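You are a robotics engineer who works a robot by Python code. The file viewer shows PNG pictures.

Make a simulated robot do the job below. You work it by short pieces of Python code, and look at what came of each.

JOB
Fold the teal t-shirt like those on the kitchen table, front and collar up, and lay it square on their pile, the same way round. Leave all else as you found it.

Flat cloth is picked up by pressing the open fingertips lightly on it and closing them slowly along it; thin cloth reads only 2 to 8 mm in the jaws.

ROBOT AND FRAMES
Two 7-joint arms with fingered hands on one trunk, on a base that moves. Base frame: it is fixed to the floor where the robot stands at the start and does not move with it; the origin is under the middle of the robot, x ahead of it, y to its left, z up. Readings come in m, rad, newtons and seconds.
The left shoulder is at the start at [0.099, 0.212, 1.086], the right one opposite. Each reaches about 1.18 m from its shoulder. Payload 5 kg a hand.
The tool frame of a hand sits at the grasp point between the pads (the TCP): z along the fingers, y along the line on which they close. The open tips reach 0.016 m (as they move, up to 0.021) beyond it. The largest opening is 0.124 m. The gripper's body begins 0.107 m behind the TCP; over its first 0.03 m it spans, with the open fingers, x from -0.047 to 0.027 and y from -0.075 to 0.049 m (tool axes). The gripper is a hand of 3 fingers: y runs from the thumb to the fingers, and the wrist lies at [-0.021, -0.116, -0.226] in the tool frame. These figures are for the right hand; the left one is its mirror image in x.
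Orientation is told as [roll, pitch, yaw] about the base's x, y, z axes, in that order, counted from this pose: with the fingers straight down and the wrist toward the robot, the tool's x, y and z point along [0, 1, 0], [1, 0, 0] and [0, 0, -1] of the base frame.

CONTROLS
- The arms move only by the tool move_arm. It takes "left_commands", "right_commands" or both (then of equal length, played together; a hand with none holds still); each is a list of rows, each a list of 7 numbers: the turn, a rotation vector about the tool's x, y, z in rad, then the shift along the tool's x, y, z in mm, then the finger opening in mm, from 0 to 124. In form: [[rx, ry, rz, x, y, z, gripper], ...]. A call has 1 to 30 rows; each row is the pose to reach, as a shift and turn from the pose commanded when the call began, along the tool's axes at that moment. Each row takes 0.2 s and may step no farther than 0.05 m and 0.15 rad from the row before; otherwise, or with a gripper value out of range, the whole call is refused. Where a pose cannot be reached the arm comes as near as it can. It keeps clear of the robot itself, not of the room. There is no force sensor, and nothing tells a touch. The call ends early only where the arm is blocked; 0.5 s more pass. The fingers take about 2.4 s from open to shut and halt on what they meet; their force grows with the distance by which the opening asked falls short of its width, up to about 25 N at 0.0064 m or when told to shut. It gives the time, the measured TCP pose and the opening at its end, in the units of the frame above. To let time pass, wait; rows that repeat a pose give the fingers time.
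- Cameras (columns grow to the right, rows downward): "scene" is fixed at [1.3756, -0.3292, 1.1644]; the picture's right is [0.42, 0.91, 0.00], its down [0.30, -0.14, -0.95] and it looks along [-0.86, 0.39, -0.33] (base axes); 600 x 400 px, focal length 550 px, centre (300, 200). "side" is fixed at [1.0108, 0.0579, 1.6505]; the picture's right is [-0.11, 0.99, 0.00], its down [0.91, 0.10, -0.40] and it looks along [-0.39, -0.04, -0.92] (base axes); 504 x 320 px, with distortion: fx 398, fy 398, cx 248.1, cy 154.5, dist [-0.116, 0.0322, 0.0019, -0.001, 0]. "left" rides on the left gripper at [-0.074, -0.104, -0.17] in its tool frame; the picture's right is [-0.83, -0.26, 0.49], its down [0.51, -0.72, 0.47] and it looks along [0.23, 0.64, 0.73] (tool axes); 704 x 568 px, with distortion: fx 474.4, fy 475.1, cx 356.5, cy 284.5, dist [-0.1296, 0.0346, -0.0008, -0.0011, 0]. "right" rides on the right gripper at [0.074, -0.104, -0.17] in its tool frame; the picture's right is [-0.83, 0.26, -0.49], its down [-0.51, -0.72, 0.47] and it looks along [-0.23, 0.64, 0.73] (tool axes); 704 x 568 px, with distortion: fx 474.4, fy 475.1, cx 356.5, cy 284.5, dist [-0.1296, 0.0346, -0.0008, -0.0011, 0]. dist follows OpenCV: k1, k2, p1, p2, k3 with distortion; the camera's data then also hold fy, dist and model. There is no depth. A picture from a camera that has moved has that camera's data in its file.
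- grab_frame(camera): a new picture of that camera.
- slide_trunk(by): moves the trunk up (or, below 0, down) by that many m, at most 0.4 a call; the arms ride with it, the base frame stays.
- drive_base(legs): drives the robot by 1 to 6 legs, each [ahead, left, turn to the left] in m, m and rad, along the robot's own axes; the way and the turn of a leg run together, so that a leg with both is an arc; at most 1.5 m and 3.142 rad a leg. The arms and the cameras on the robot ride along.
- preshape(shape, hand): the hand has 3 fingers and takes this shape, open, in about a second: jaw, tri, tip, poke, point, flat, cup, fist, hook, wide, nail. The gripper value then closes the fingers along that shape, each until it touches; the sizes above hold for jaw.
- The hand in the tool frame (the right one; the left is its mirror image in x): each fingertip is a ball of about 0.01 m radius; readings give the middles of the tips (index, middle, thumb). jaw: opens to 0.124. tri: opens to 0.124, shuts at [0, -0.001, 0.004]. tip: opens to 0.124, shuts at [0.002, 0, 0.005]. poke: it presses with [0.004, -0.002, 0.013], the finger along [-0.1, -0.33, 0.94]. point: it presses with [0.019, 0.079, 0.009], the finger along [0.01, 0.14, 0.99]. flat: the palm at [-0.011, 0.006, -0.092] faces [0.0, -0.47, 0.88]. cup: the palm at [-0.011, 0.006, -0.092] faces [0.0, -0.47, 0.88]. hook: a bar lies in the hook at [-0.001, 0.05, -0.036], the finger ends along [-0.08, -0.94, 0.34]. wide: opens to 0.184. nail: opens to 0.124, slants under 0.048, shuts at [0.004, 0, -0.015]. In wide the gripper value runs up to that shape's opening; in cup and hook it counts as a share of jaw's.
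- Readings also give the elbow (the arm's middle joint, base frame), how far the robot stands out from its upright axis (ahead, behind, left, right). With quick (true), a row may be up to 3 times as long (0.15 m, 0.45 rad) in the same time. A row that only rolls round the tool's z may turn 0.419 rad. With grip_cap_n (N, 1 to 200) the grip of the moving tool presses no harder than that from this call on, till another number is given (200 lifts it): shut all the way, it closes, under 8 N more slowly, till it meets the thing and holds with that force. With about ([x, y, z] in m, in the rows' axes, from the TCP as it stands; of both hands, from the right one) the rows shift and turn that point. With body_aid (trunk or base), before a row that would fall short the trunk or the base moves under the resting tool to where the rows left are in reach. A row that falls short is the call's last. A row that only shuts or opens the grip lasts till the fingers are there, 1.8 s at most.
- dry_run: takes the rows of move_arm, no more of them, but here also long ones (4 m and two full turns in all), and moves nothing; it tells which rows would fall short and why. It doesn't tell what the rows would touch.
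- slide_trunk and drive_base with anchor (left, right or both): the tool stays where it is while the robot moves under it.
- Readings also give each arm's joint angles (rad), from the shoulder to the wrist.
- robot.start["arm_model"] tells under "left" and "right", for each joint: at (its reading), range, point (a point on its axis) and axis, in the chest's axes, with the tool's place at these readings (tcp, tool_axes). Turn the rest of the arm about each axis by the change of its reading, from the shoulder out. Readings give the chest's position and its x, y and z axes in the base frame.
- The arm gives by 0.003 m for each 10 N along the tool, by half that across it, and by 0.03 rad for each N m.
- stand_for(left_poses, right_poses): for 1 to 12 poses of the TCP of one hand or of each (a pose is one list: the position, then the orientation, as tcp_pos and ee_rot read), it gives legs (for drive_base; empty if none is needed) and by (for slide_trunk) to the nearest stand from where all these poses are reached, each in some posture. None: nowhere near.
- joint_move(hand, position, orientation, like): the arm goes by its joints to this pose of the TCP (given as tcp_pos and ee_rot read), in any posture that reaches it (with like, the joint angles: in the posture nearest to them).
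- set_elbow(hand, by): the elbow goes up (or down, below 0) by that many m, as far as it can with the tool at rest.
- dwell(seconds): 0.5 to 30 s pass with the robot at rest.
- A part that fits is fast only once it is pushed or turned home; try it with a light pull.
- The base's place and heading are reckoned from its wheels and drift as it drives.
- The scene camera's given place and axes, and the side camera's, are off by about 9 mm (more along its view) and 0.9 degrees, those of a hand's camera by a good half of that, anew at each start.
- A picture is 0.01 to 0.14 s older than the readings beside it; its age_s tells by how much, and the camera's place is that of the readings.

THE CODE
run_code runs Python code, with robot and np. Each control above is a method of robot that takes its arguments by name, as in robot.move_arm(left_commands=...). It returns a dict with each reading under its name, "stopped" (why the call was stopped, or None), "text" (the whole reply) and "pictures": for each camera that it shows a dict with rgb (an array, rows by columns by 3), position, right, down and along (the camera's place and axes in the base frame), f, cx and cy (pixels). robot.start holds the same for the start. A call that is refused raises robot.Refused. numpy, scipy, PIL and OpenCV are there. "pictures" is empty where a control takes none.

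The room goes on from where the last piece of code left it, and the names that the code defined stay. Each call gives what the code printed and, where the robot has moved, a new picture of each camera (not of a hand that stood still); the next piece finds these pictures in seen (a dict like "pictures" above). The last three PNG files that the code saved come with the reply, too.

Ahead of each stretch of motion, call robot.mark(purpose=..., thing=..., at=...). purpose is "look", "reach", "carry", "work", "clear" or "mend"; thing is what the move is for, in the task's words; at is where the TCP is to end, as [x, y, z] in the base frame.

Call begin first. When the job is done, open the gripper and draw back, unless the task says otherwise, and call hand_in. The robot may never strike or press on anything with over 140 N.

Request:
begin()

```text
The code runs in /workdir/runs/start0.
t: 0.0
left_tcp_pos: [0.7639, 0.3403, 0.9793]
left_ee_rot: [0.001, 0.0, 0.0]
left_grip_width: 0.1236
left_shape: jaw
left_fingertips: [[-0.0092, 0.0718, 0.0048], [0.0155, 0.0708, 0.0046], [0.0001, -0.0715, 0.0014]]
left_joint angles: [1.55, 0.846, -0.386, 1.936, 0.906, -1.778, 0.538]
left_elbow: [0.3769, 0.5588, 0.917]
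right_tcp_pos: [0.7189, -0.3254, 0.9253]
right_ee_rot: [0.0, 0.001, 0.001]
right_grip_width: 0.1236
right_shape: jaw
right_fingertips: [[0.0089, 0.0706, 0.0046], [-0.0145, 0.0719, 0.0056], [0.0002, -0.0721, 0.0016]]
right_joint angles: [1.546, 1.072, -0.609, 2.089, -2.133, 1.569, -2.403]
right_elbow: [0.3122, -0.6218, 0.9573]
trunk travel left (down, up): [-0.275, 0.288]
robot x, y, heading: [-0.0013, 0.0035, 0.003]
stands out: [0.86, 0.297, 0.658, 0.718]
chest position: [0.0835, 0.0002, 1.0977]
chest axes: [[0.8074, 0.0, -0.59], [0.0, 1.0, 0.0], [0.59, 0.0, 0.8074]]
at 0 s; pictures: scene, right, left, side
```

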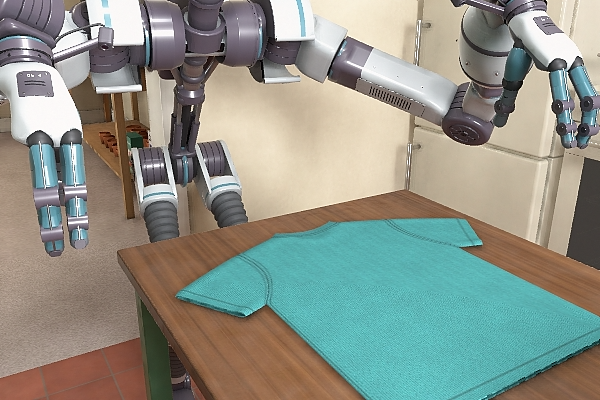

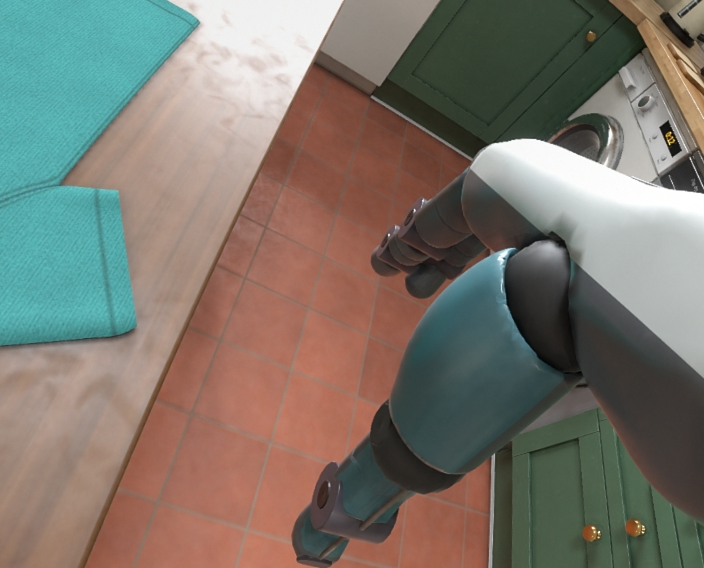

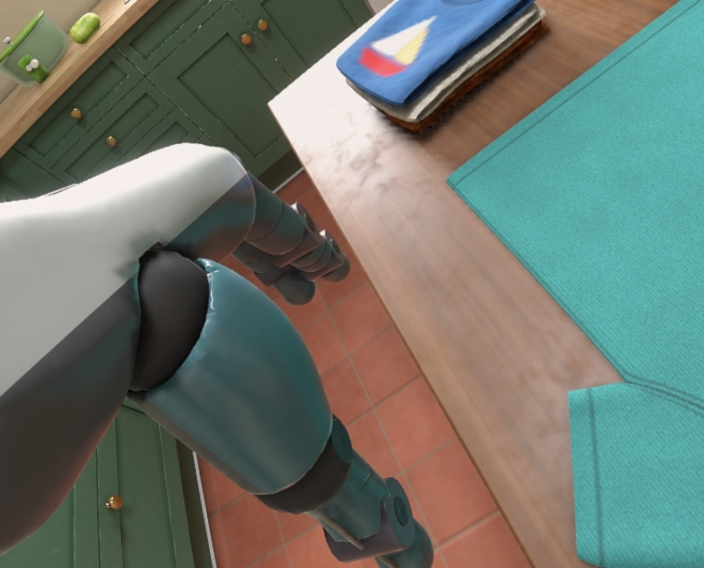

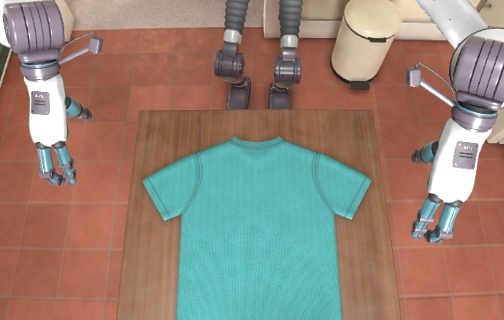

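```python
import numpy as np, cv2
from PIL import Image
S=robot.start
print(S.keys())
for k,p in S['pictures'].items():
    print(k,{a:(b if a!='rgb' else b.shape) for a,b in p.items()})
print(S['arm_model'])
for k,s in (('scene',2),('side',3),('left',2)):
    im=Image.fromarray(S['pictures'][k]['rgb']); im.resize((im.width*s,im.height*s),Image.LANCZOS).save(f'{k}0.png')
```

```text
dict_keys(['stopped', 'text', 't', 'left_tcp_pos', 'left_ee_rot', 'left_grip_width', 'left_shape', 'left_fingertips', 'left_joint angles', 'left_elbow', 'right_tcp_pos', 'right_ee_rot', 'right_grip_width', 'right_shape', 'right_fingertips', 'right_joint angles', 'right_elbow', 'trunk travel left (down, up)', 'robot x, y, heading', 'stands out', 'chest position', 'chest axes', 'pictures', 'arm_model'])
scene {'position': array([ 1.3756, -0.3292,  1.1644]), 'right': array([0.4155, 0.9096, 0.    ]), 'down': array([ 0.2966, -0.1355, -0.9453]), 'along': array([-0.8599,  0.3928, -0.3261]), 'f': 549.5, 'cx': 300.0, 'cy': 200.0, 'age_s': 0.093, 'rgb': (400, 600, 3)}
right {'position': array([ 0.6137, -0.2512,  1.0953]), 'right': array([ 0.2608, -0.8302,  0.4926]), 'down': array([-0.7215, -0.5067, -0.472 ]), 'along': array([ 0.6415, -0.2324, -0.7312]), 'f': 474.4, 'cx': 356.5, 'cy': 284.5, 'fy': 475.1, 'dist': array([-0.1296,  0.0346, -0.0008, -0.0011,  0.    ]), 'model': 'radial', 'age_s': 0.081, 'rgb': (568, 704, 3)}
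left {'position': array([0.6605, 0.2678, 1.1482]), 'right': array([-0.2618, -0.8299, -0.4927]), 'down': array([-0.7219,  0.5073, -0.4708]), 'along': array([ 0.6407,  0.2324, -0.7319]), 'f': 474.4, 'cx': 356.5, 'cy': 284.5, 'fy': 475.1, 'dist': array([-0.1296,  0.0346, -0.0008, -0.0011,  0.    ]), 'model': 'radial', 'age_s': 0.069, 'rgb': (568, 704, 3)}
side {'position': array([1.0108, 0.0579, 1.6505]), 'right': array([-0.107 ,  0.9943,  0.    ]), 'down': array([ 0.9126,  0.0982, -0.3969]), 'along': array([-0.3946, -0.0425, -0.9179]), 'f': 398.0, 'cx': 248.1, 'cy': 154.5, 'fy': 398.0, 'dist': array([-0.116 ,  0.0322,  0.0019, -0.001 ,  0.    ]), 'model': 'radial', 'age_s': 0.068, 'rgb': (320, 504, 3)}
{'left': {'at': [1.54968, 0.84631, -0.38624, 1.93557, 0.90513, -1.77919, 0.53686], 'range': [[-1.15192, 2.96706], [-0.40143, 2.56563], [-2.56563, 2.56563], [0.03491, 2.51327], [-2.86234, 2.86234], [-2.00713, 2.00713], [-3.00197, 3.00197]], 'point': [[0.02, 0.1279, 0.0], [0.02, 0.2117, 0.0], [0.1151, 0.3192, -0.002], [0.3478, 0.561, 0.0263], [0.3803, 0.5122, 0.1598], [0.394, 0.362, 0.4195], [0.4466, 0.362, 0.4035]], 'axis': [[0.0, -1.0, 0.0], [0.0212, 0.0, 0.9998], [-0.6626, -0.7489, 0.014], [0.6856, -0.6139, -0.3913], [-0.0454, 0.5003, -0.8646], [-0.1481, -0.8593, -0.4895], [-0.9572, 0.0, 0.2896]], 'slides': [False, False, False, False, False, False, False], 'tcp': [0.6205, 0.3406, 0.3058], 'tool_axes': [[0.0, 1.0, 0.0], [0.8073, 0.0, 0.5901], [0.5901, -0.0001, -0.8073]]}, 'right': {'at': [1.54549, 1.07111, -0.60929, 2.08951, -2.13367, 1.56835, -2.40349], 'range': [[-1.15192, 2.96706], [-0.40143, 2.56563], [-2.56563, 2.56563], [0.03491, 2.51327], [-2.86234, 2.86234], [-2.00713, 2.00713], [-3.00197, 3.00197]], 'point': [[0.02, -0.128, 0.0], [0.02, -0.2117, 0.0], [0.0888, -0.3377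, -0.0017], [0.268, -0.6218, 0.0232], [0.3228, -0.5491, 0.1371], [0.3878, -0.3469, 0.3493], [0.4405, -0.3469, 0.3334]], 'axis': [[0.0, -1.0, 0.0], [-0.0253, 0.0, -0.9997], [0.4791, -0.8777, -0.0121], [-0.7051, -0.393, 0.5903], [0.2166, 0.6733, 0.7069], [-0.195, 0.7393, -0.6445], [0.9572, -0.0001, -0.2896]], 'slides': [False, False, False, False, False, False, False], 'tcp': [0.6144, -0.3256, 0.2356], 'tool_axes': [[-0.0001, 1.0, -0.0006], [0.8073, 0.0005, 0.5901], [0.5901, -0.0004, -0.8073]]}}
at 0 s; pictures: scene0.png, side0.png, left0.png
```

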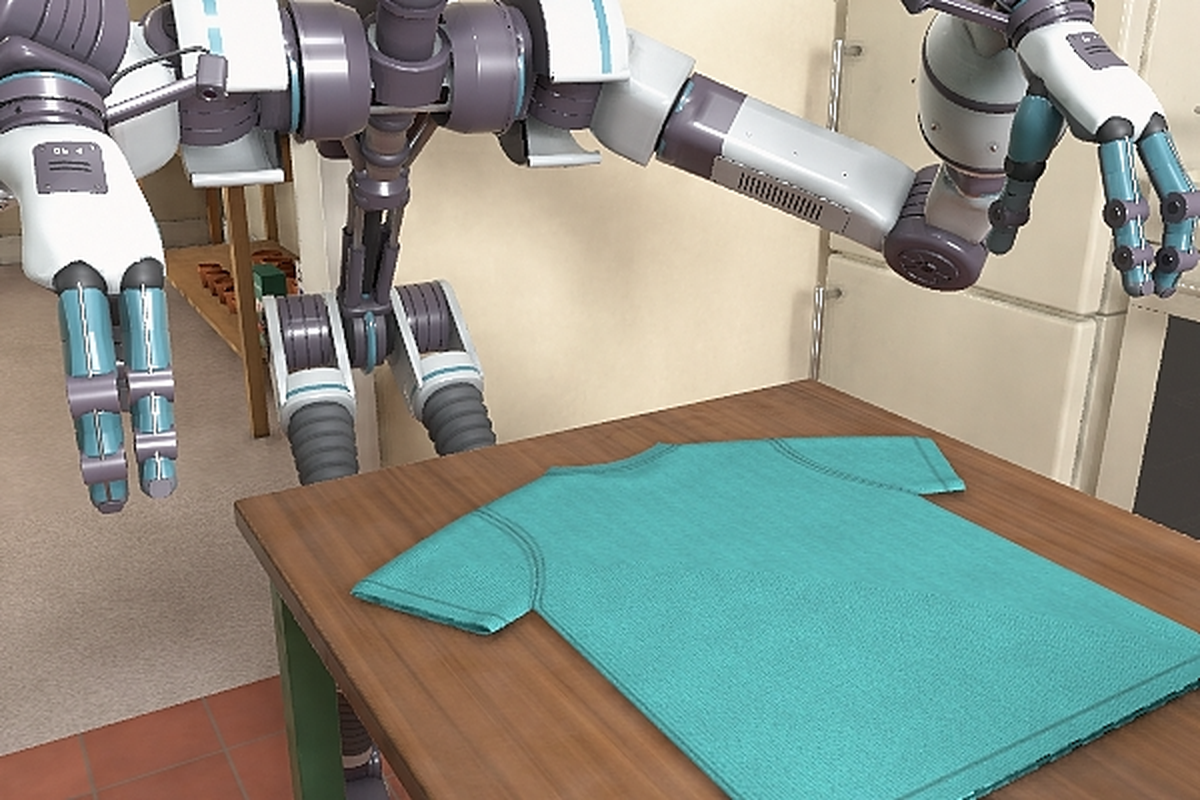

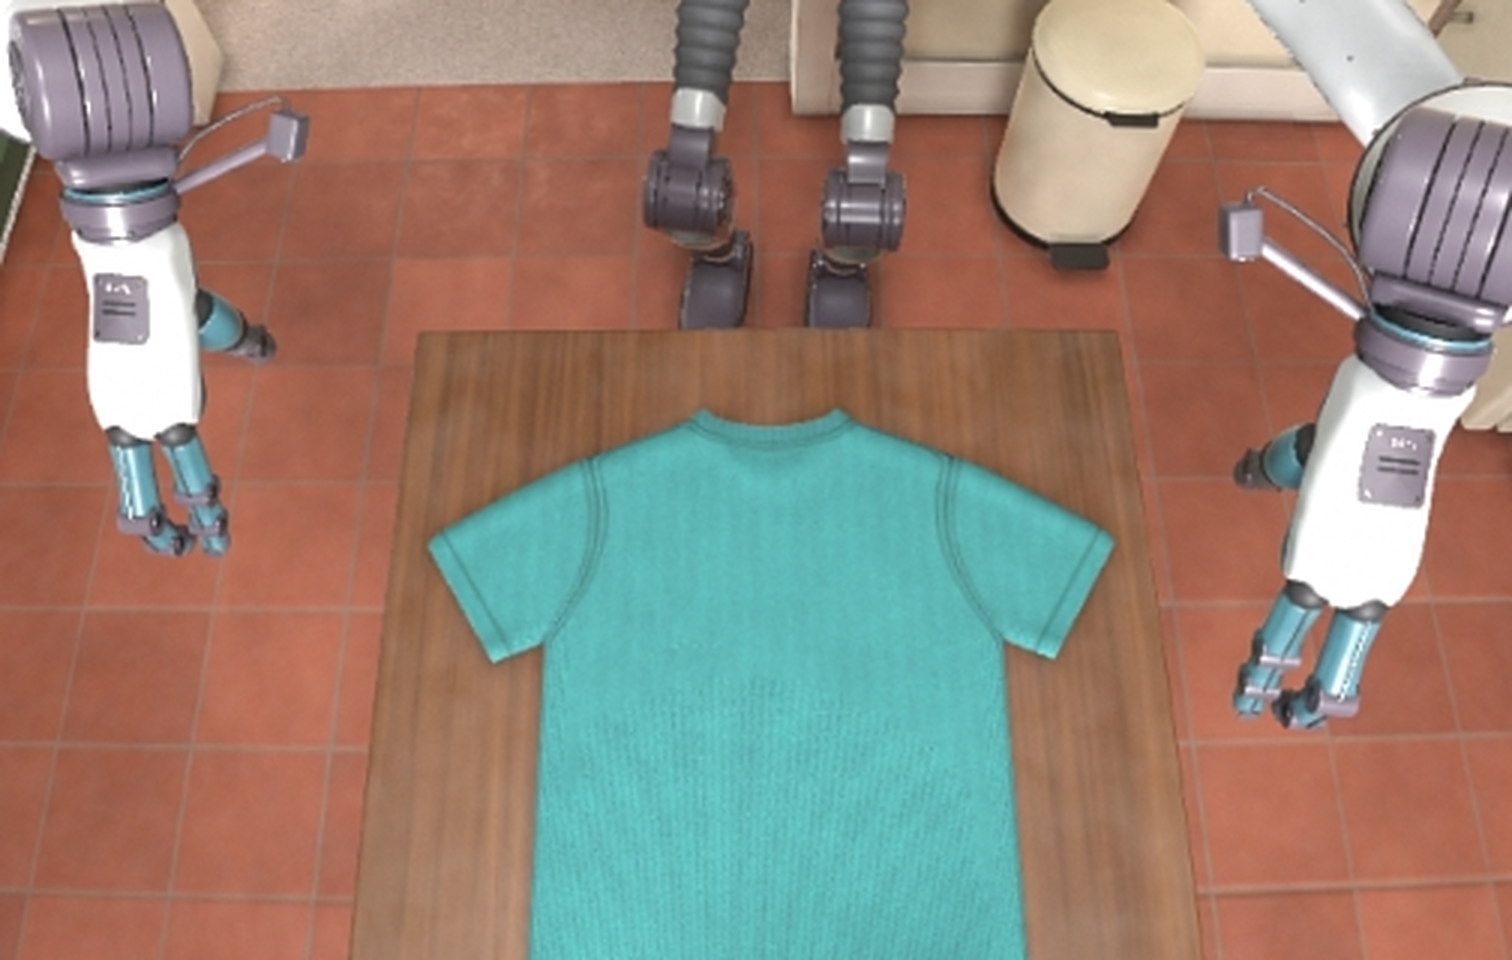

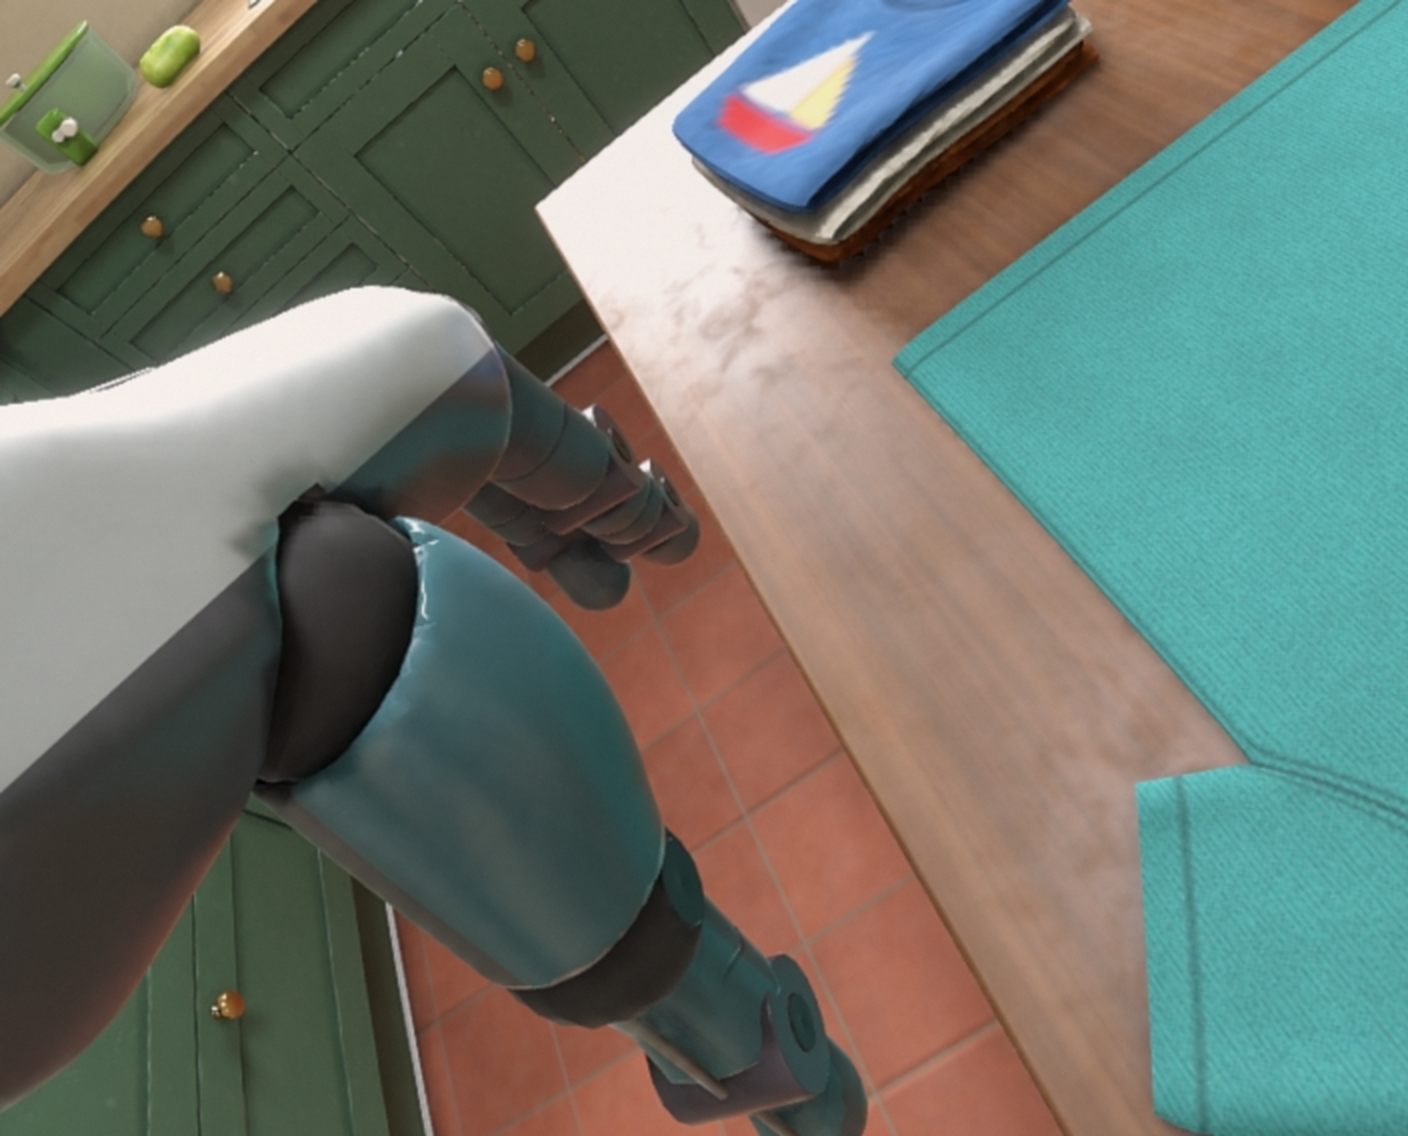

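```python
from scipy.spatial.transform import Rotation as Rot
from scipy.optimize import least_squares
def KD(p):
    K=np.array([[p['f'],0,p['cx']],[0,p.get('fy',p['f']),p['cy']],[0,0,1.]])
    return K,np.array(p.get('dist',np.zeros(5)),float)
def camR(p): return np.array([p['right'],p['down'],p['along']]).T
def ray(p,uv):
    K,D=KD(p)
    n=cv2.undistortPointsIter(np.array(uv,float).reshape(-1,1,2),K,D,None,None,(3,50,1e-9)).reshape(-1,2)[0]
    d=camR(p)@np.array([n[0],n[1],1]); return np.array(p['position']),d/np.linalg.norm(d)
def onz(p,uv,z):
    o,d=ray(p,uv); return o+d*(z-o[2])/d[2]
def proj(p,X):
    K,D=KD(p); X=np.array(X,float).reshape(-1,3)
    Xc=(X-p['position'])@camR(p)
    return cv2.projectPoints(Xc,np.zeros(3),np.zeros(3),K,D)[0].reshape(-1,2)
def tri(obs):
    A=np.zeros((3,3));b=np.zeros(3);rs=[]
    for p,uv in obs:
        o,d=ray(p,uv);M=np.eye(3)-np.outer(d,d);A+=M;b+=M@o;rs.append((o,M))
    X=np.linalg.solve(A,b)
    return X,[round(float(np.linalg.norm(M@(X-o))),4) for o,M in rs]
P0=S['pictures']
sc,sd,L0,R0=P0['scene'],P0['side'],P0['left'],P0['right']
pts={
'tabNR':[(sc,(117.5,251)),(sd,(139.3,110.7))],
'tabNL':[(sc,(406,190)),(sd,(372,110.7))],
'slvR_top':[(sc,(175.5,296)),(sd,(142.7,181.5)),(R0,(136,330))],
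'slvR_bot':[(sc,(245,316)),(sd,(164.3,220.3)),(R0,(119,190))],
'pitR':[(sc,(267,304)),(sd,(181.5,214)),(R0,(61,185))],
'slvL_top':[(sc,(466,219)),(sd,(371.5,180.5)),(L0,(578,558))],
'slvL_bot':[(sc,(483,245)),(sd,(351.3,219.3)),(L0,(568,392))],
'pitL':[(sc,(459,247)),(sd,(334.3,213)),(L0,(625,382))],
'colR':[(sc,(275,234)),(sd,(234.3,136.3))],
'colL':[(sc,(335,221.5)),(sd,(279.5,136))],
}
for k,o in pts.items(): print(k,*tri(o))
np.set_printoptions(precision=4,suppress=True)
im=Image.fromarray(R0['rgb']); im.resize((im.width*2,im.height*2),Image.LANCZOS).save('right0.png')
```

```text
tabNR [ 0.56242918 -0.25997768  0.81513713] [0.0043, 0.0043]
tabNL [0.50685309 0.30392911 0.82209417] [0.0013, 0.0013]
slvR_top [ 0.73869351 -0.21420468  0.81358508] [0.0036, 0.0057, 0.0052]
slvR_bot [ 0.82198111 -0.14905912  0.81334848] [0.0036, 0.0054, 0.0059]
pitR [ 0.80353301 -0.11510908  0.81050378] [0.0051, 0.0055, 0.0081]
slvL_top [0.68164185 0.30272563 0.81876525] [0.0035, 0.0047, 0.0054]
slvL_bot [0.77464211 0.25865571 0.81412229] [0.0033, 0.0042, 0.0045]
pitL [0.76309825 0.22218109 0.81241026] [0.0032, 0.005, 0.0043]
colR [ 0.60944907 -0.02025422  0.82021091] [0.0034, 0.0034]
colL [0.60222785 0.08816015 0.82351366] [0.0016, 0.0016]
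at 0 s; pictures: right0.png
```

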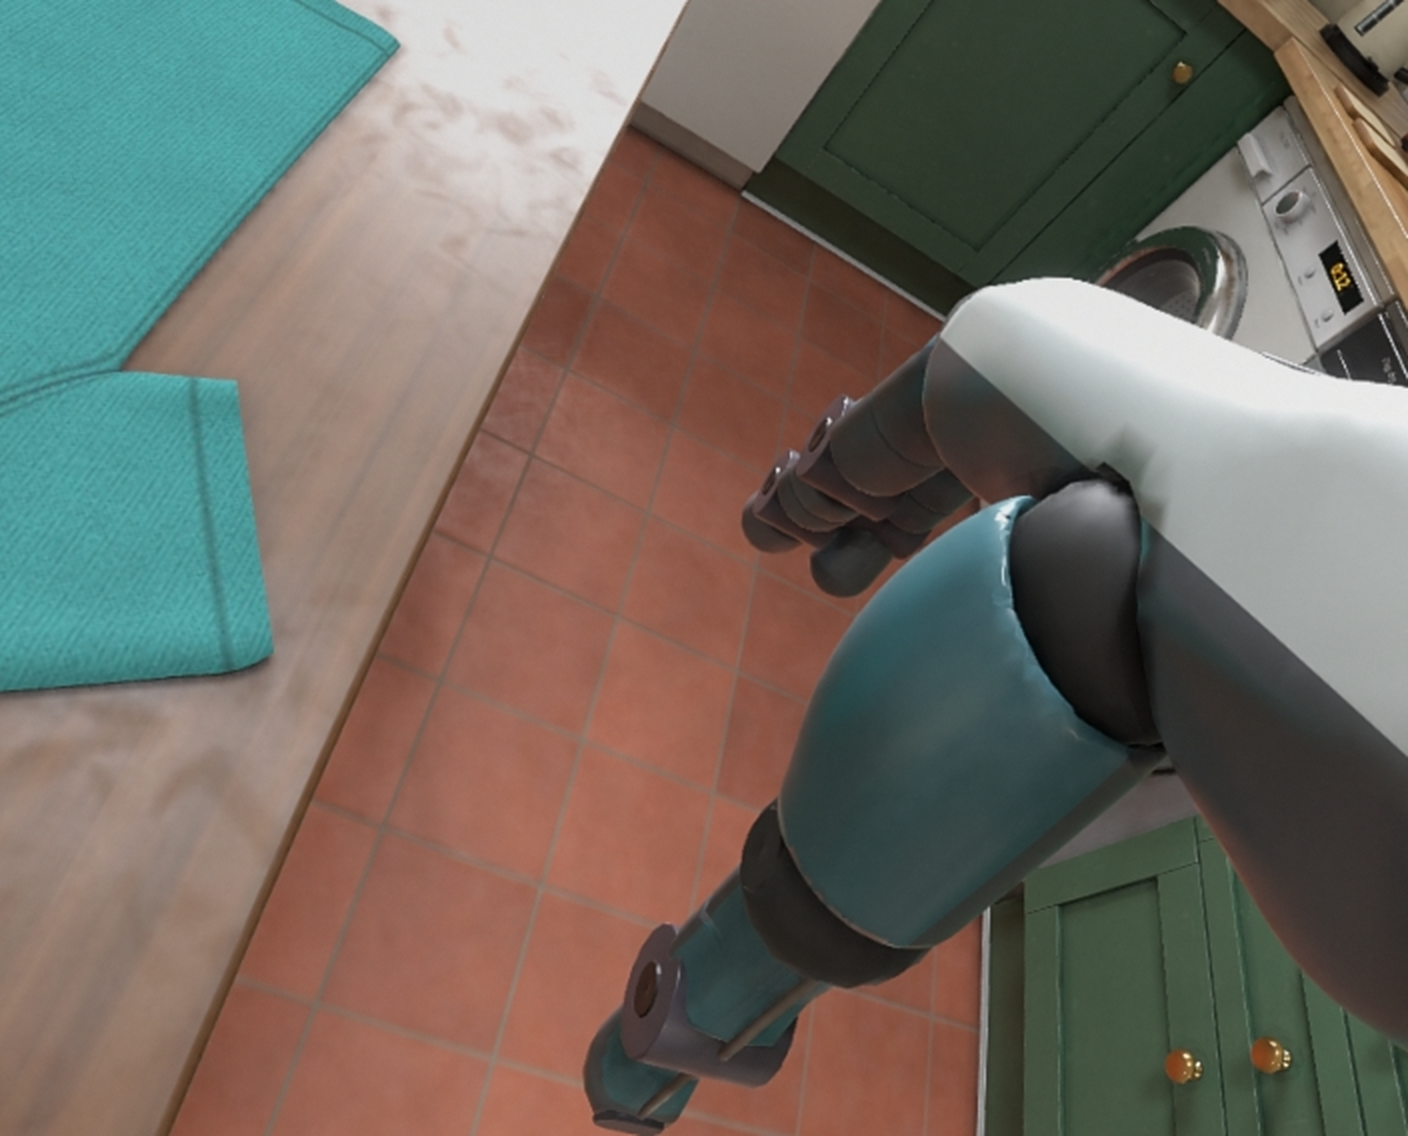

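```python
from PIL import ImageDraw
def ortho(p,z,xr=(0.45,1.55),yr=(-0.4,0.5),res=0.001,grid=True):
    xs=np.arange(xr[1],xr[0],-res); ys=np.arange(yr[1],yr[0],-res)
    X,Y=np.meshgrid(xs,ys,indexing='ij')
    W=np.stack([X,Y,np.full_like(X,z)],-1).reshape(-1,3)
    Xc=(W-p['position'])@camR(p)
    K,D=KD(p)
    x=Xc[:,0]/Xc[:,2];y=Xc[:,1]/Xc[:,2];r2=x*x+y*y
    rad=1+D[0]*r2+D[1]*r2*r2
    u=K[0,0]*(x*rad+2*D[2]*x*y+D[3]*(r2+2*x*x))+K[0,2]
    v=K[1,1]*(y*rad+D[2]*(r2+2*y*y)+2*D[3]*x*y)+K[1,2]
    bad=(Xc[:,2]<0.02)|(r2>1.6);u[bad]=-9;v[bad]=-9
    im=cv2.remap(p['rgb'],u.reshape(X.shape).astype('f4'),v.reshape(X.shape).astype('f4'),cv2.INTER_CUBIC)
    im=Image.fromarray(im)
    if grid:
        d=ImageDraw.Draw(im,'RGBA')
        for gx in np.arange(np.ceil(xr[0]*20)/20,xr[1],0.05):
            r=(xr[1]-gx)/res; d.line([(0,r),(im.width,r)],fill=(255,255,0,70)); d.text((2,r),f'{gx:.2f}',fill=(255,255,0,255))
        for gy in np.arange(np.ceil(yr[0]*20)/20,yr[1],0.05):
            c=(yr[1]-gy)/res; d.line([(c,0),(c,im.height)],fill=(255,255,0,70)); d.text((c+1,2),f'{gy:.2f}',fill=(255,255,0,255))
    return im
def hcat(ims):
    W=sum(i.width for i in ims);H=max(i.height for i in ims);o=Image.new('RGB',(W,H));x=0
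    for i in ims:o.paste(i,(x,0));x+=i.width
    return o
hcat([ortho(L0,0.812),ortho(R0,0.812)]).save('o1.png')
hcat([ortho(sd,0.812),ortho(sc,0.812)]).save('o2.png')
for n,p,uv in [('hemL',L0,(446,180)),('hemR',R0,(200,22)),('tabFL',L0,(268,104)),('pileNL',L0,(416,132)),('pileNR',L0,(550,30))]:
    print(n,onz(p,uv,0.812))
```

```text
hemL [1.0107 0.2497 0.812 ]
hemR [ 1.0518 -0.0931  0.812 ]
tabFL [1.3776 0.4107 0.812 ]
pileNL [1.1022 0.2475 0.812 ]
pileNR [1.1251 0.062  0.812 ]
at 0 s; pictures: o1.png, o2.png
```

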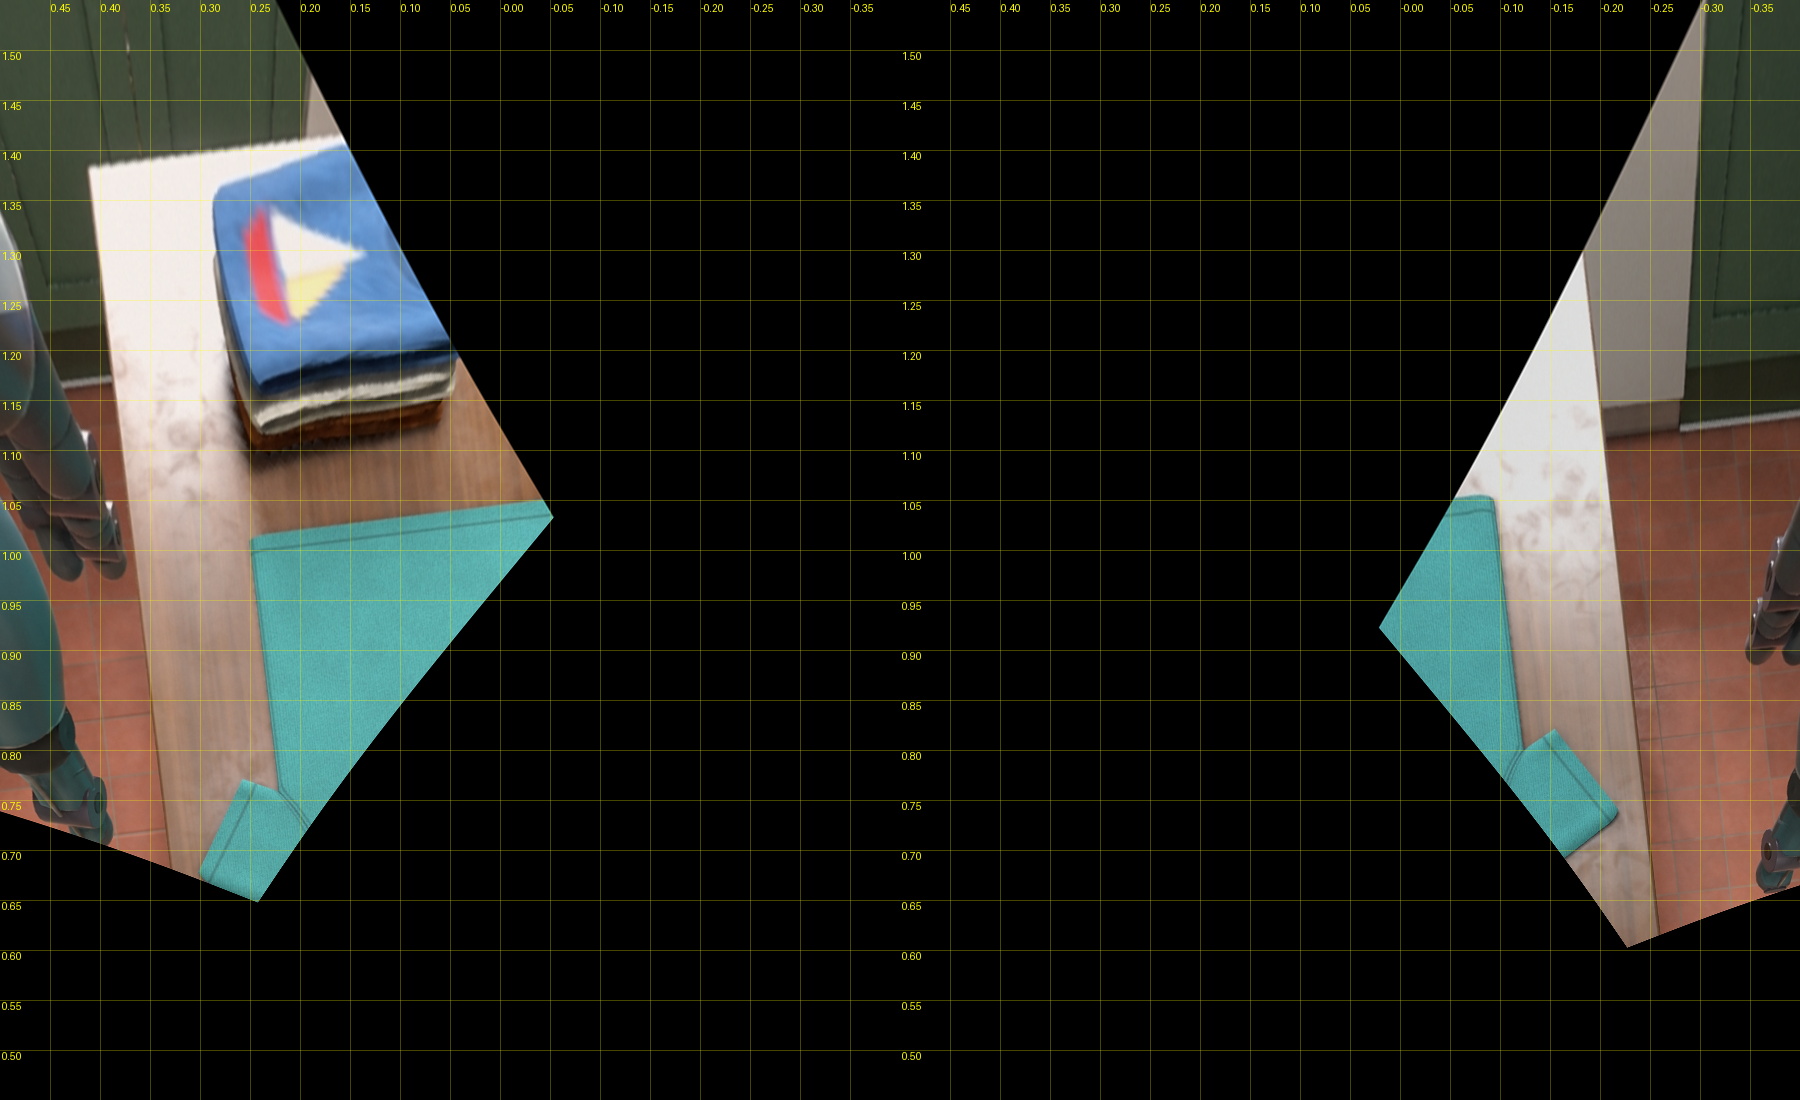

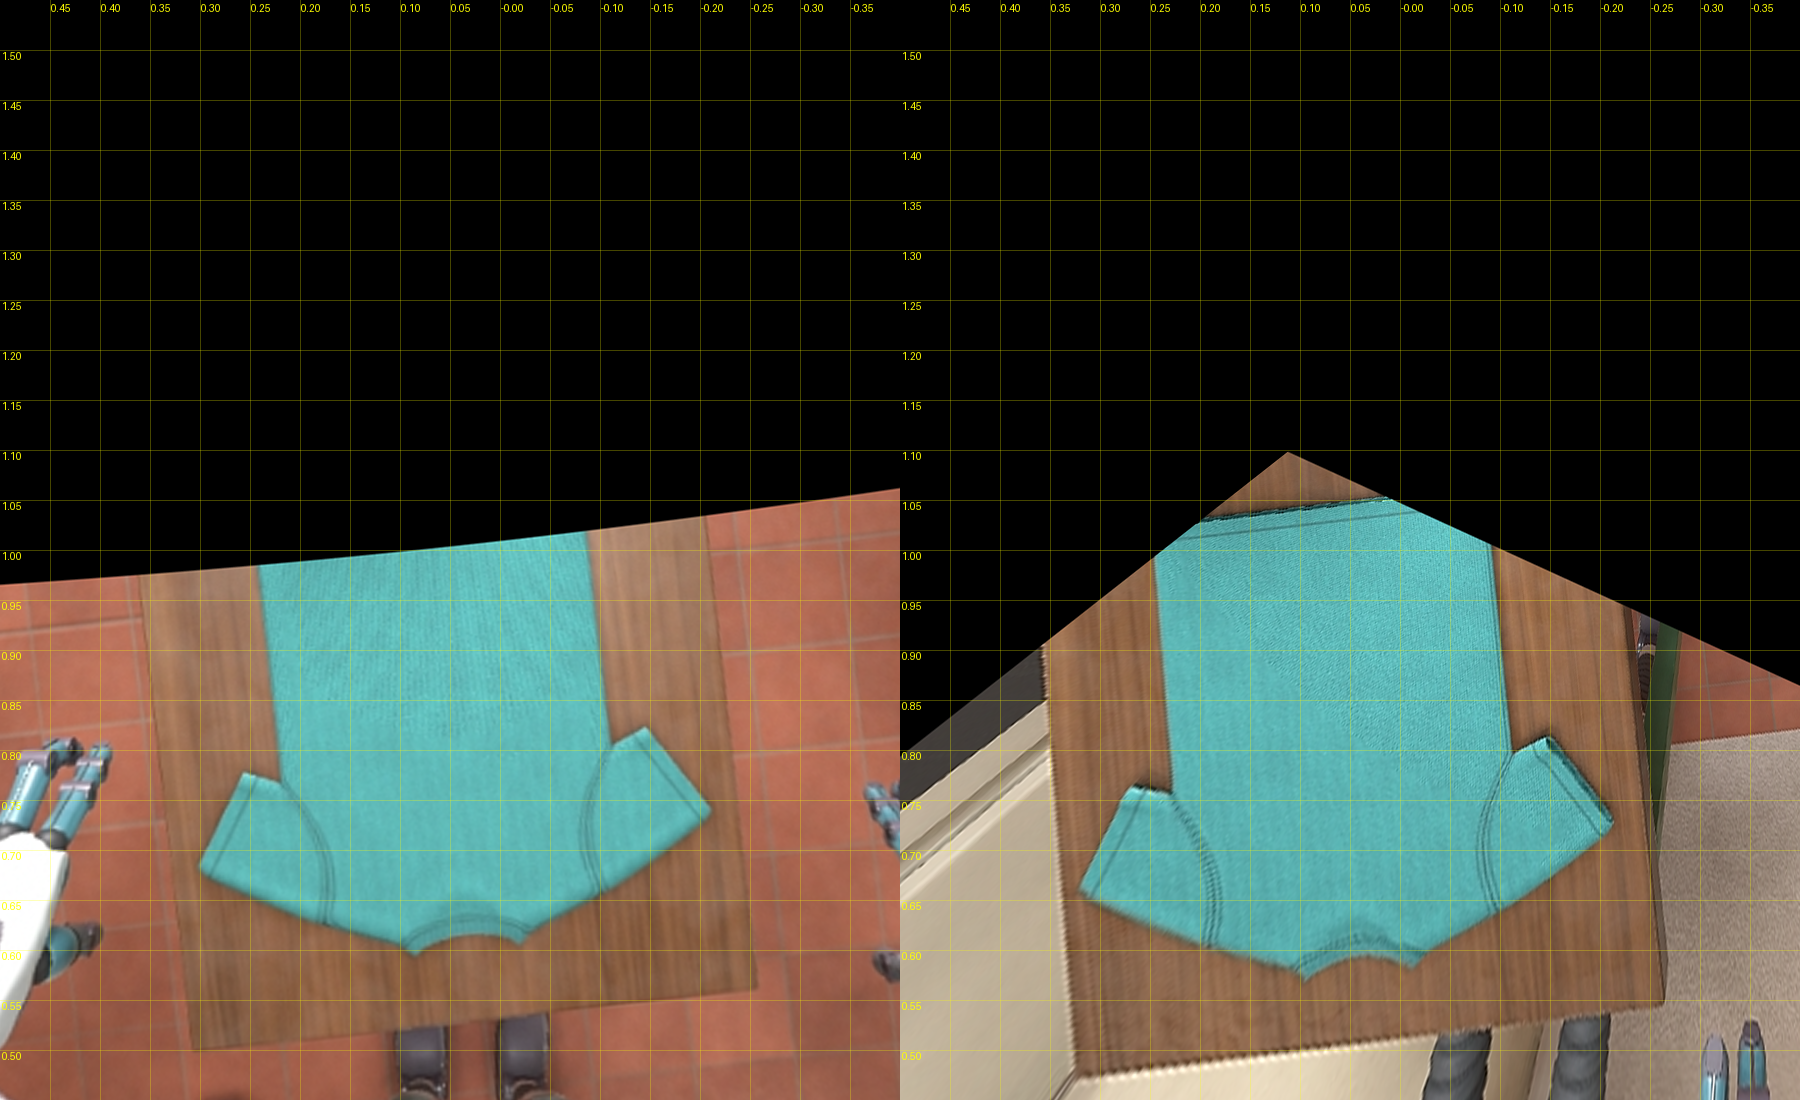

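```python
fl=[np.array(ortho(p,0.0,xr=(-0.8,2.8),yr=(-1.8,1.8),res=0.004,grid=False)) for p in (sd,L0,R0,sc)]
m=fl[0].copy()
for f in fl[1:3]:
    k=m.sum(2)==0; m[k]=f[k]
def gridim(m,xr,yr,res,step):
    im=Image.fromarray(m); d=ImageDraw.Draw(im,'RGBA')
    for gx in np.arange(np.ceil(xr[0]/step)*step,xr[1],step):
        r=(xr[1]-gx)/res; d.line([(0,r),(im.width,r)],fill=(255,255,0,70)); d.text((2,r),f'{gx:.2f}',fill=(255,255,0,255))
    for gy in np.arange(np.ceil(yr[0]/step)*step,yr[1],step):
        c=(yr[1]-gy)/res; d.line([(c,0),(c,im.height)],fill=(255,255,0,70)); d.text((c+1,2),f'{gy:.2f}',fill=(255,255,0,255))
    return im
hcat([gridim(m,(-0.8,2.8),(-1.8,1.8),0.004,0.2),gridim(fl[3],(-0.8,2.8),(-1.8,1.8),0.004,0.2)]).save('floor.png')
h=np.pi/2;t=0.11
print(robot.stand_for(left_poses=[[1.05,-0.09,0.83,0,0,t-h],[1.03,0.08,0.84,0,0,t-h]],right_poses=[[0.77,-0.18,0.83,0,0,t+h],[0.73,0.1,0.84,0,0,t+h]]))
print(robot.stand_for(right_poses=[[1.0,0.24,0.83,0,0,t+h],[1.03,0.08,0.84,0,0,t+h]],left_poses=[[0.72,0.28,0.83,0,0,t-h],[0.73,0.0,0.84,0,0,t-h]]))
print(robot.stand_for(left_poses=[[1.27,0.26,0.89,0,0,t-h-0.5],[1.29,0.06,0.89,0,0,t-h-0.5]],right_poses=[[1.12,0.24,0.89,0,0,t-h+0.6],[1.14,0.06,0.89,0,0,t-h+0.6]]))
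print('knee',tri([(sd,(230,62)),(sc,(178,375))]))
print('hipR', onz(sd,(238,97),0.05),onz(sd,(281,97),0.05))
```

```text
{'stopped': None, 'text': 'legs: [[0.225, -0.075, 0.0]]\nby: 0.0', 'legs': [[0.225, -0.075, 0.0]], 'by': 0.0, 'pictures': {}}
{'stopped': None, 'text': 'legs: [[0.225, 0.15, 0.0]]\nby: 0.0', 'legs': [[0.225, 0.15, 0.0]], 'by': 0.0, 'pictures': {}}
{'stopped': None, 'text': 'legs: [[0.675, 0.6, 0.0], [0.0, 0.0, -0.524]]\nby: -0.1', 'legs': [[0.675, 0.6, 0.0], [0.0, 0.0, -0.524]], 'by': -0.1, 'pictures': {}}
knee (array([-0.0648, -0.1136,  0.1403]), [0.0379, 0.0379])
hipR [ 0.0357 -0.0947  0.05  ] [0.0138 0.1059 0.05  ]
at 0 s; pictures: scene, side, floor.png
```

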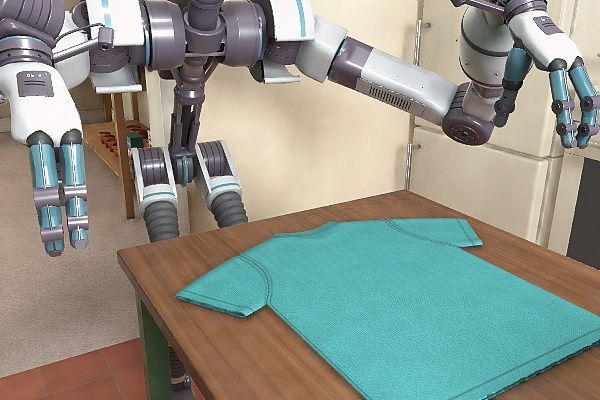

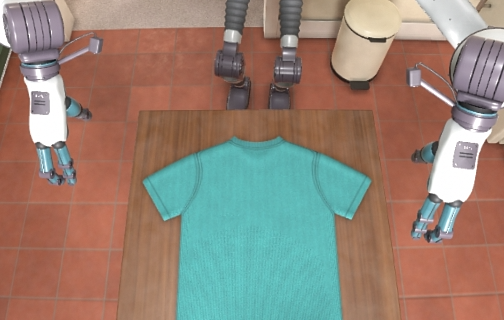

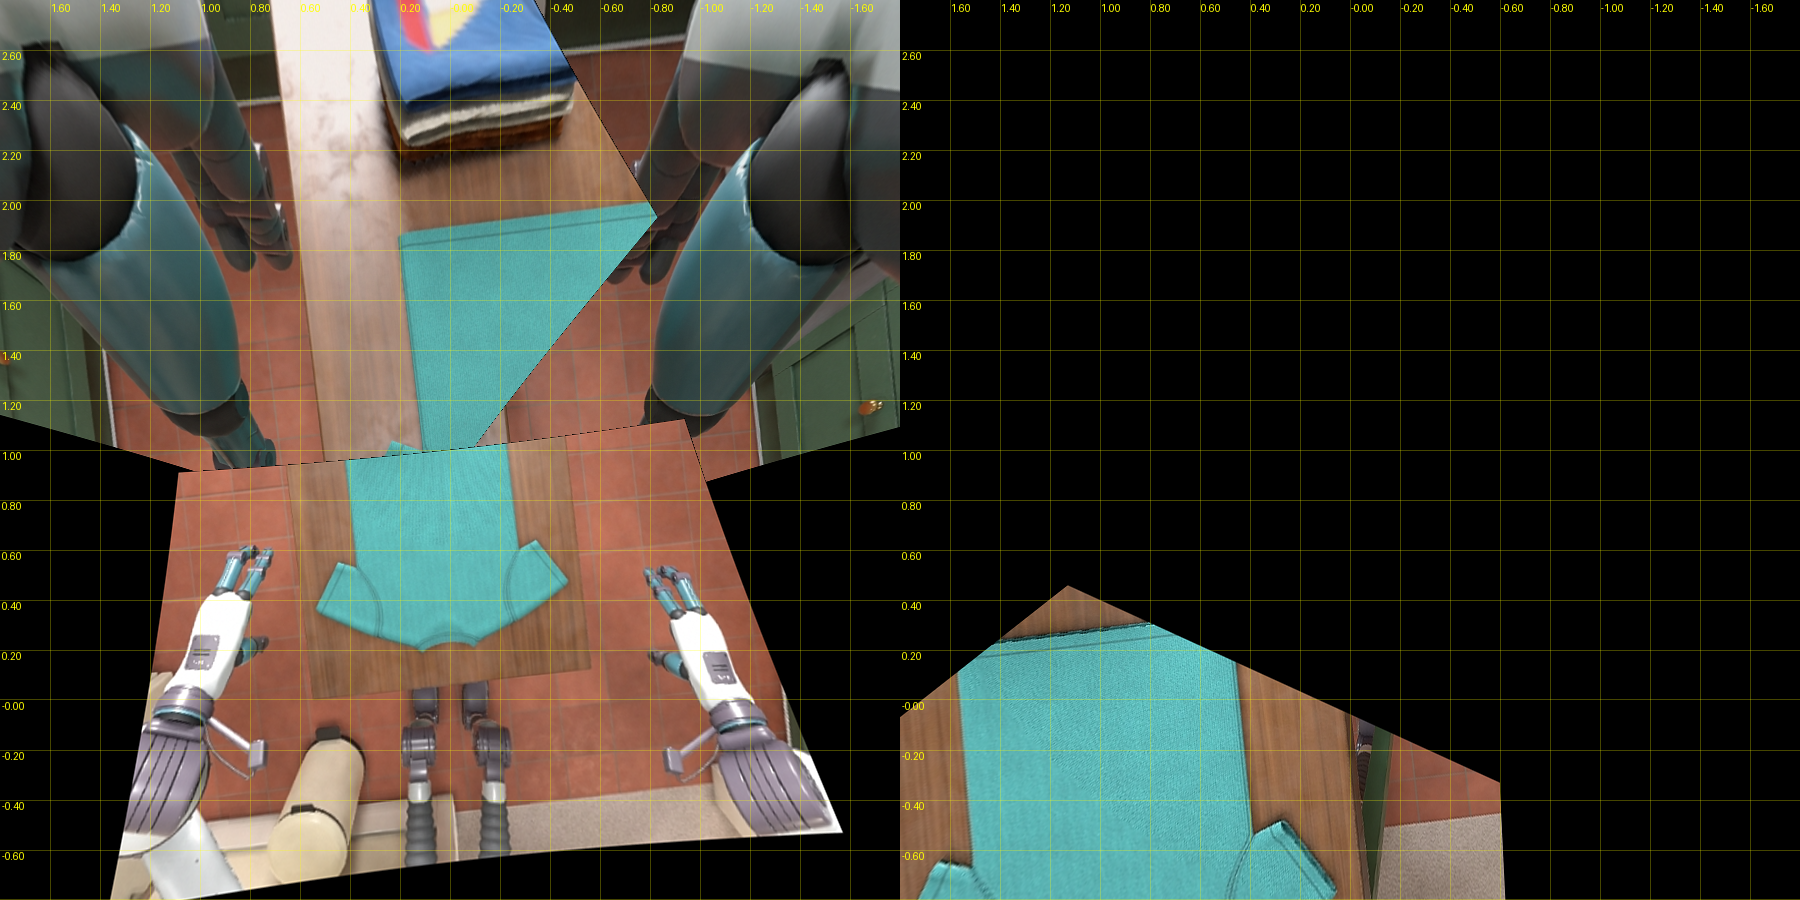

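```python
AM=S['arm_model']
R00=np.array([[0,1,0],[1,0,0],[0,0,-1.]]).T
def RPY(r): return Rot.from_euler('xyz',r).as_matrix()@R00
def toRPY(R): return Rot.from_matrix(R@R00.T).as_euler('xyz')
def fk(hand,q,chest):
    m=AM[hand]; R=np.eye(3); t=np.zeros(3); pts=[]
    for i in range(7):
        p=np.array(m['point'][i]); a=np.array(m['axis'][i]); a=a/np.linalg.norm(a)
        pts.append(R@p+t)
        Ri=Rot.from_rotvec(a*(q[i]-m['at'][i])).as_matrix()
        t=t+R@(p-Ri@p); R=R@Ri
    cp,cR=chest
    return cR@(R@np.array(m['tcp'])+t)+cp, cR@R@np.array(m['tool_axes']).T, np.array(pts)@cR.T+cp
def chest_of(r): return np.array(r['chest position']),np.array(r['chest axes']).T
CH0=chest_of(S)
for hd in('left','right'):
    p,R,pp=fk(hd,S[hd+'_joint angles'],CH0); print(p,toRPY(R),pp)
def chest_at(x,y,hdg,ch=CH0):
    Rz=Rot.from_euler('z',hdg).as_matrix(); return Rz@ch[0]+[x,y,0],Rz@ch[1]
def ik(hand,p,R,chest,q0,w=0.02):
    lo,hi=np.array(AM[hand]['range']).T
    def f(q):
        pp,RR,_=fk(hand,q,chest)
        return np.r_[(pp-p)*10,Rot.from_matrix(RR@R.T).as_rotvec()*2,w*(q-q0)]
    s=least_squares(f,np.clip(q0,lo+0.031,hi-0.031),bounds=(lo+0.03,hi-0.03),max_nfev=60)
    return s.x,np.linalg.norm(s.fun[:3])/10,np.linalg.norm(s.fun[3:6])/2
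def follow(hand,poses,chest,q0,n=5,verbose=True):
    q=np.array(q0,float);p0,R0_,_=fk(hand,q,chest)
    for p,R in poses:
        rv=Rot.from_matrix(R@R0_.T).as_rotvec()
        for s in np.linspace(0,1,n+1)[1:]:
            q,e,er=ik(hand,p0+(np.array(p)-p0)*s,Rot.from_rotvec(rv*s).as_matrix()@R0_,chest,q)
        p0=np.array(p);R0_=R
        pp=fk(hand,q,chest)[2]
        if verbose: print(hand,np.round(p,2),'q',np.round(q,2),'err %.3f %.2f'%(e,er),'elb',np.round(pp[3],2),'wr',np.round(pp[5],2))
    return q
ch=chest_at(0.33,0.01,0.11)
def W(yaw,tilt=0,ax=0.11):
    # tilt about the shirt's long axis: >0 puts the wrist to the right(-y)
    return Rot.from_rotvec(tilt*np.array([np.cos(ax),np.sin(ax),0])).as_matrix()@RPY([0,0,yaw])
ql=follow('left',[([1.03,-0.08,0.83],W(t-h)),([1.02,0.08,0.85],W(t-h,-0.5)),([0.72,0.27,0.83],W(t-h)),([0.75,-0.03,0.85],W(t-h,0.6))],ch,S['left_joint angles'])
qr=follow('right',[([0.77,-0.18,0.83],W(t+h)),([0.73,0.1,0.85],W(t+h,-0.6)),([1.0,0.24,0.83],W(t+h)),([1.02,0.08,0.85],W(t+h,0.5))],ch,S['right_joint angles'])
```

```text
[0.765  0.3402 0.979 ] [-0.0019 -0.0015 -0.0005] [[0.0996 0.1281 1.0859]
 [0.0996 0.2119 1.0859]
 [0.1753 0.3194 1.0282]
 [0.38   0.5611 0.9138]
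 [0.4849 0.5123 1.0025]
 [0.6489 0.362  1.2042]
 [0.682  0.3619 1.1603]]
[ 0.7185 -0.3261  0.9258] [-0.0004  0.0002 -0.0011] [[ 0.0996 -0.1278  1.0859]
 [ 0.0996 -0.2115  1.0859]
 [ 0.1541 -0.3376  1.044 ]
 [ 0.3133 -0.6218  0.9587]
 [ 0.4248 -0.5492  1.0183]
 [ 0.6027 -0.3472  1.1513]
 [ 0.6359 -0.3473  1.1074]]
left [ 1.03 -0.08  0.83] q [ 1.59  0.19 -0.83  1.7   1.22 -1.56 -0.4 ] err 0.000 0.00 elb [0.8  0.34 0.83] wr [1.04 0.04 1.06]
left [1.02 0.08 0.85] q [ 1.28  0.43 -0.42  1.82  1.61 -1.39 -0.74] err 0.000 0.00 elb [0.68 0.45 0.76] wr [1.02 0.29 0.99]
left [0.72 0.27 0.83] q [ 0.8   1.02 -0.04  2.48  1.73 -1.56 -0.56] err 0.003 0.02 elb [0.44 0.64 0.84] wr [0.74 0.39 1.05]
left [ 0.75 -0.03  0.85] q [ 1.81  0.19 -1.21  2.23  1.4  -1.98  0.36] err 0.000 0.00 elb [0.84 0.34 0.91] wr [ 0.77 -0.06  1.1 ]
right [ 0.77 -0.18  0.83] q [ 2.94  0.99 -2.54  2.48 -1.65  0.75 -2.97] err 0.077 0.49 elb [ 0.72 -0.55  1.25] wr [ 0.82 -0.17  1.04]
right [0.73 0.1  0.85] q [ 2.24  0.36 -1.56  2.31 -1.55  1.52 -2.76] err 0.000 0.00 elb [ 0.92 -0.27  1.1 ] wr [0.75 0.13 1.1 ]
right [1.   0.24 0.83] q [ 2.66  0.3  -2.21  1.89 -1.57  0.32 -2.97] err 0.015 0.24 elb [ 0.89 -0.26  1.27] wr [0.96 0.12 1.04]
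right [1.02 0.08 0.85] q [ 2.68  0.64 -2.46  1.82 -2.69 -0.61 -2.08] err 0.000 0.00 elb [ 0.84 -0.42  1.25] wr [ 1.06 -0.13  0.99]
at 0 s; pictures: none, as the robot has not moved
```

```python
robot.mark(purpose="reach",thing="teal t-shirt",at=[1.0,0.43,1.11])
r=robot.slide_trunk(by=0.13); print(r['text'])
r=robot.drive_base(legs=[[0.27,-0.02,0.107]]); print(r['text'])
last=r
```

```text
t: 2.1
left_tcp_pos: [0.7657, 0.3401, 1.1083]
left_ee_rot: [0.0, 0.002, -0.002]
left_grip_width: 0.1236
left_shape: jaw
left_fingertips: [[-0.0092, 0.0718, 0.0048], [0.0155, 0.0708, 0.0046], [0.0001, -0.0715, 0.0014]]
left_joint angles: [1.44, 0.768, -0.344, 1.874, 0.841, -1.815, 0.471]
left_elbow: [0.3803, 0.5347, 1.0259]
right_tcp_pos: [0.7191, -0.3255, 1.0533]
right_ee_rot: [-0.002, 0.003, 0.003]
right_grip_width: 0.1237
right_shape: jaw
right_fingertips: [[0.0089, 0.0706, 0.0046], [-0.0145, 0.0719, 0.0056], [0.0002, -0.0721, 0.0016]]
right_joint angles: [1.539, 1.08, -0.738, 2.033, -2.11, 1.522, -2.398]
right_elbow: [0.3017, -0.6212, 1.1072]
trunk travel left (down, up): [-0.405, 0.158]
robot x, y, heading: [-0.0013, 0.0035, 0.003]
stands out: [0.861, 0.269, 0.631, 0.717]
chest position: [0.061, 0.0, 1.2204]
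chest axes: [[0.8716, 0.0, -0.4903], [0.0, 1.0, 0.0], [0.4903, 0.0, 0.8716]]
t: 4.7
left_tcp_pos: [0.9907, 0.4107, 1.1096]
left_ee_rot: [-0.002, -0.001, 0.102]
left_grip_width: 0.1236
left_shape: jaw
left_fingertips: [[-0.0092, 0.0718, 0.0048], [0.0155, 0.0708, 0.0046], [0.0001, -0.0715, 0.0014]]
left_joint angles: [1.442, 0.768, -0.346, 1.874, 0.841, -1.817, 0.471]
left_elbow: [0.5887, 0.5671, 1.0269]
right_tcp_pos: [1.0141, -0.2563, 1.0567]
right_ee_rot: [-0.001, 0.001, 0.102]
right_grip_width: 0.1237
right_shape: jaw
right_fingertips: [[0.0089, 0.0706, 0.0046], [-0.0145, 0.0719, 0.0056], [0.0002, -0.0721, 0.0016]]
right_joint angles: [1.541, 1.08, -0.737, 2.033, -2.11, 1.522, -2.398]
right_elbow: [0.6327, -0.5905, 1.1051]
trunk travel left (down, up): [-0.406, 0.158]
robot x, y, heading: [0.2662, -0.0071, 0.1]
stands out: [0.859, 0.269, 0.631, 0.717]
chest position: [0.3263, 0.0021, 1.2211]
chest axes: [[0.8677, 0.0886, -0.4892], [-0.1016, 0.9948, 0.0], [0.4867, 0.0497, 0.8722]]
at 5 s; pictures: scene, right, left, side
```

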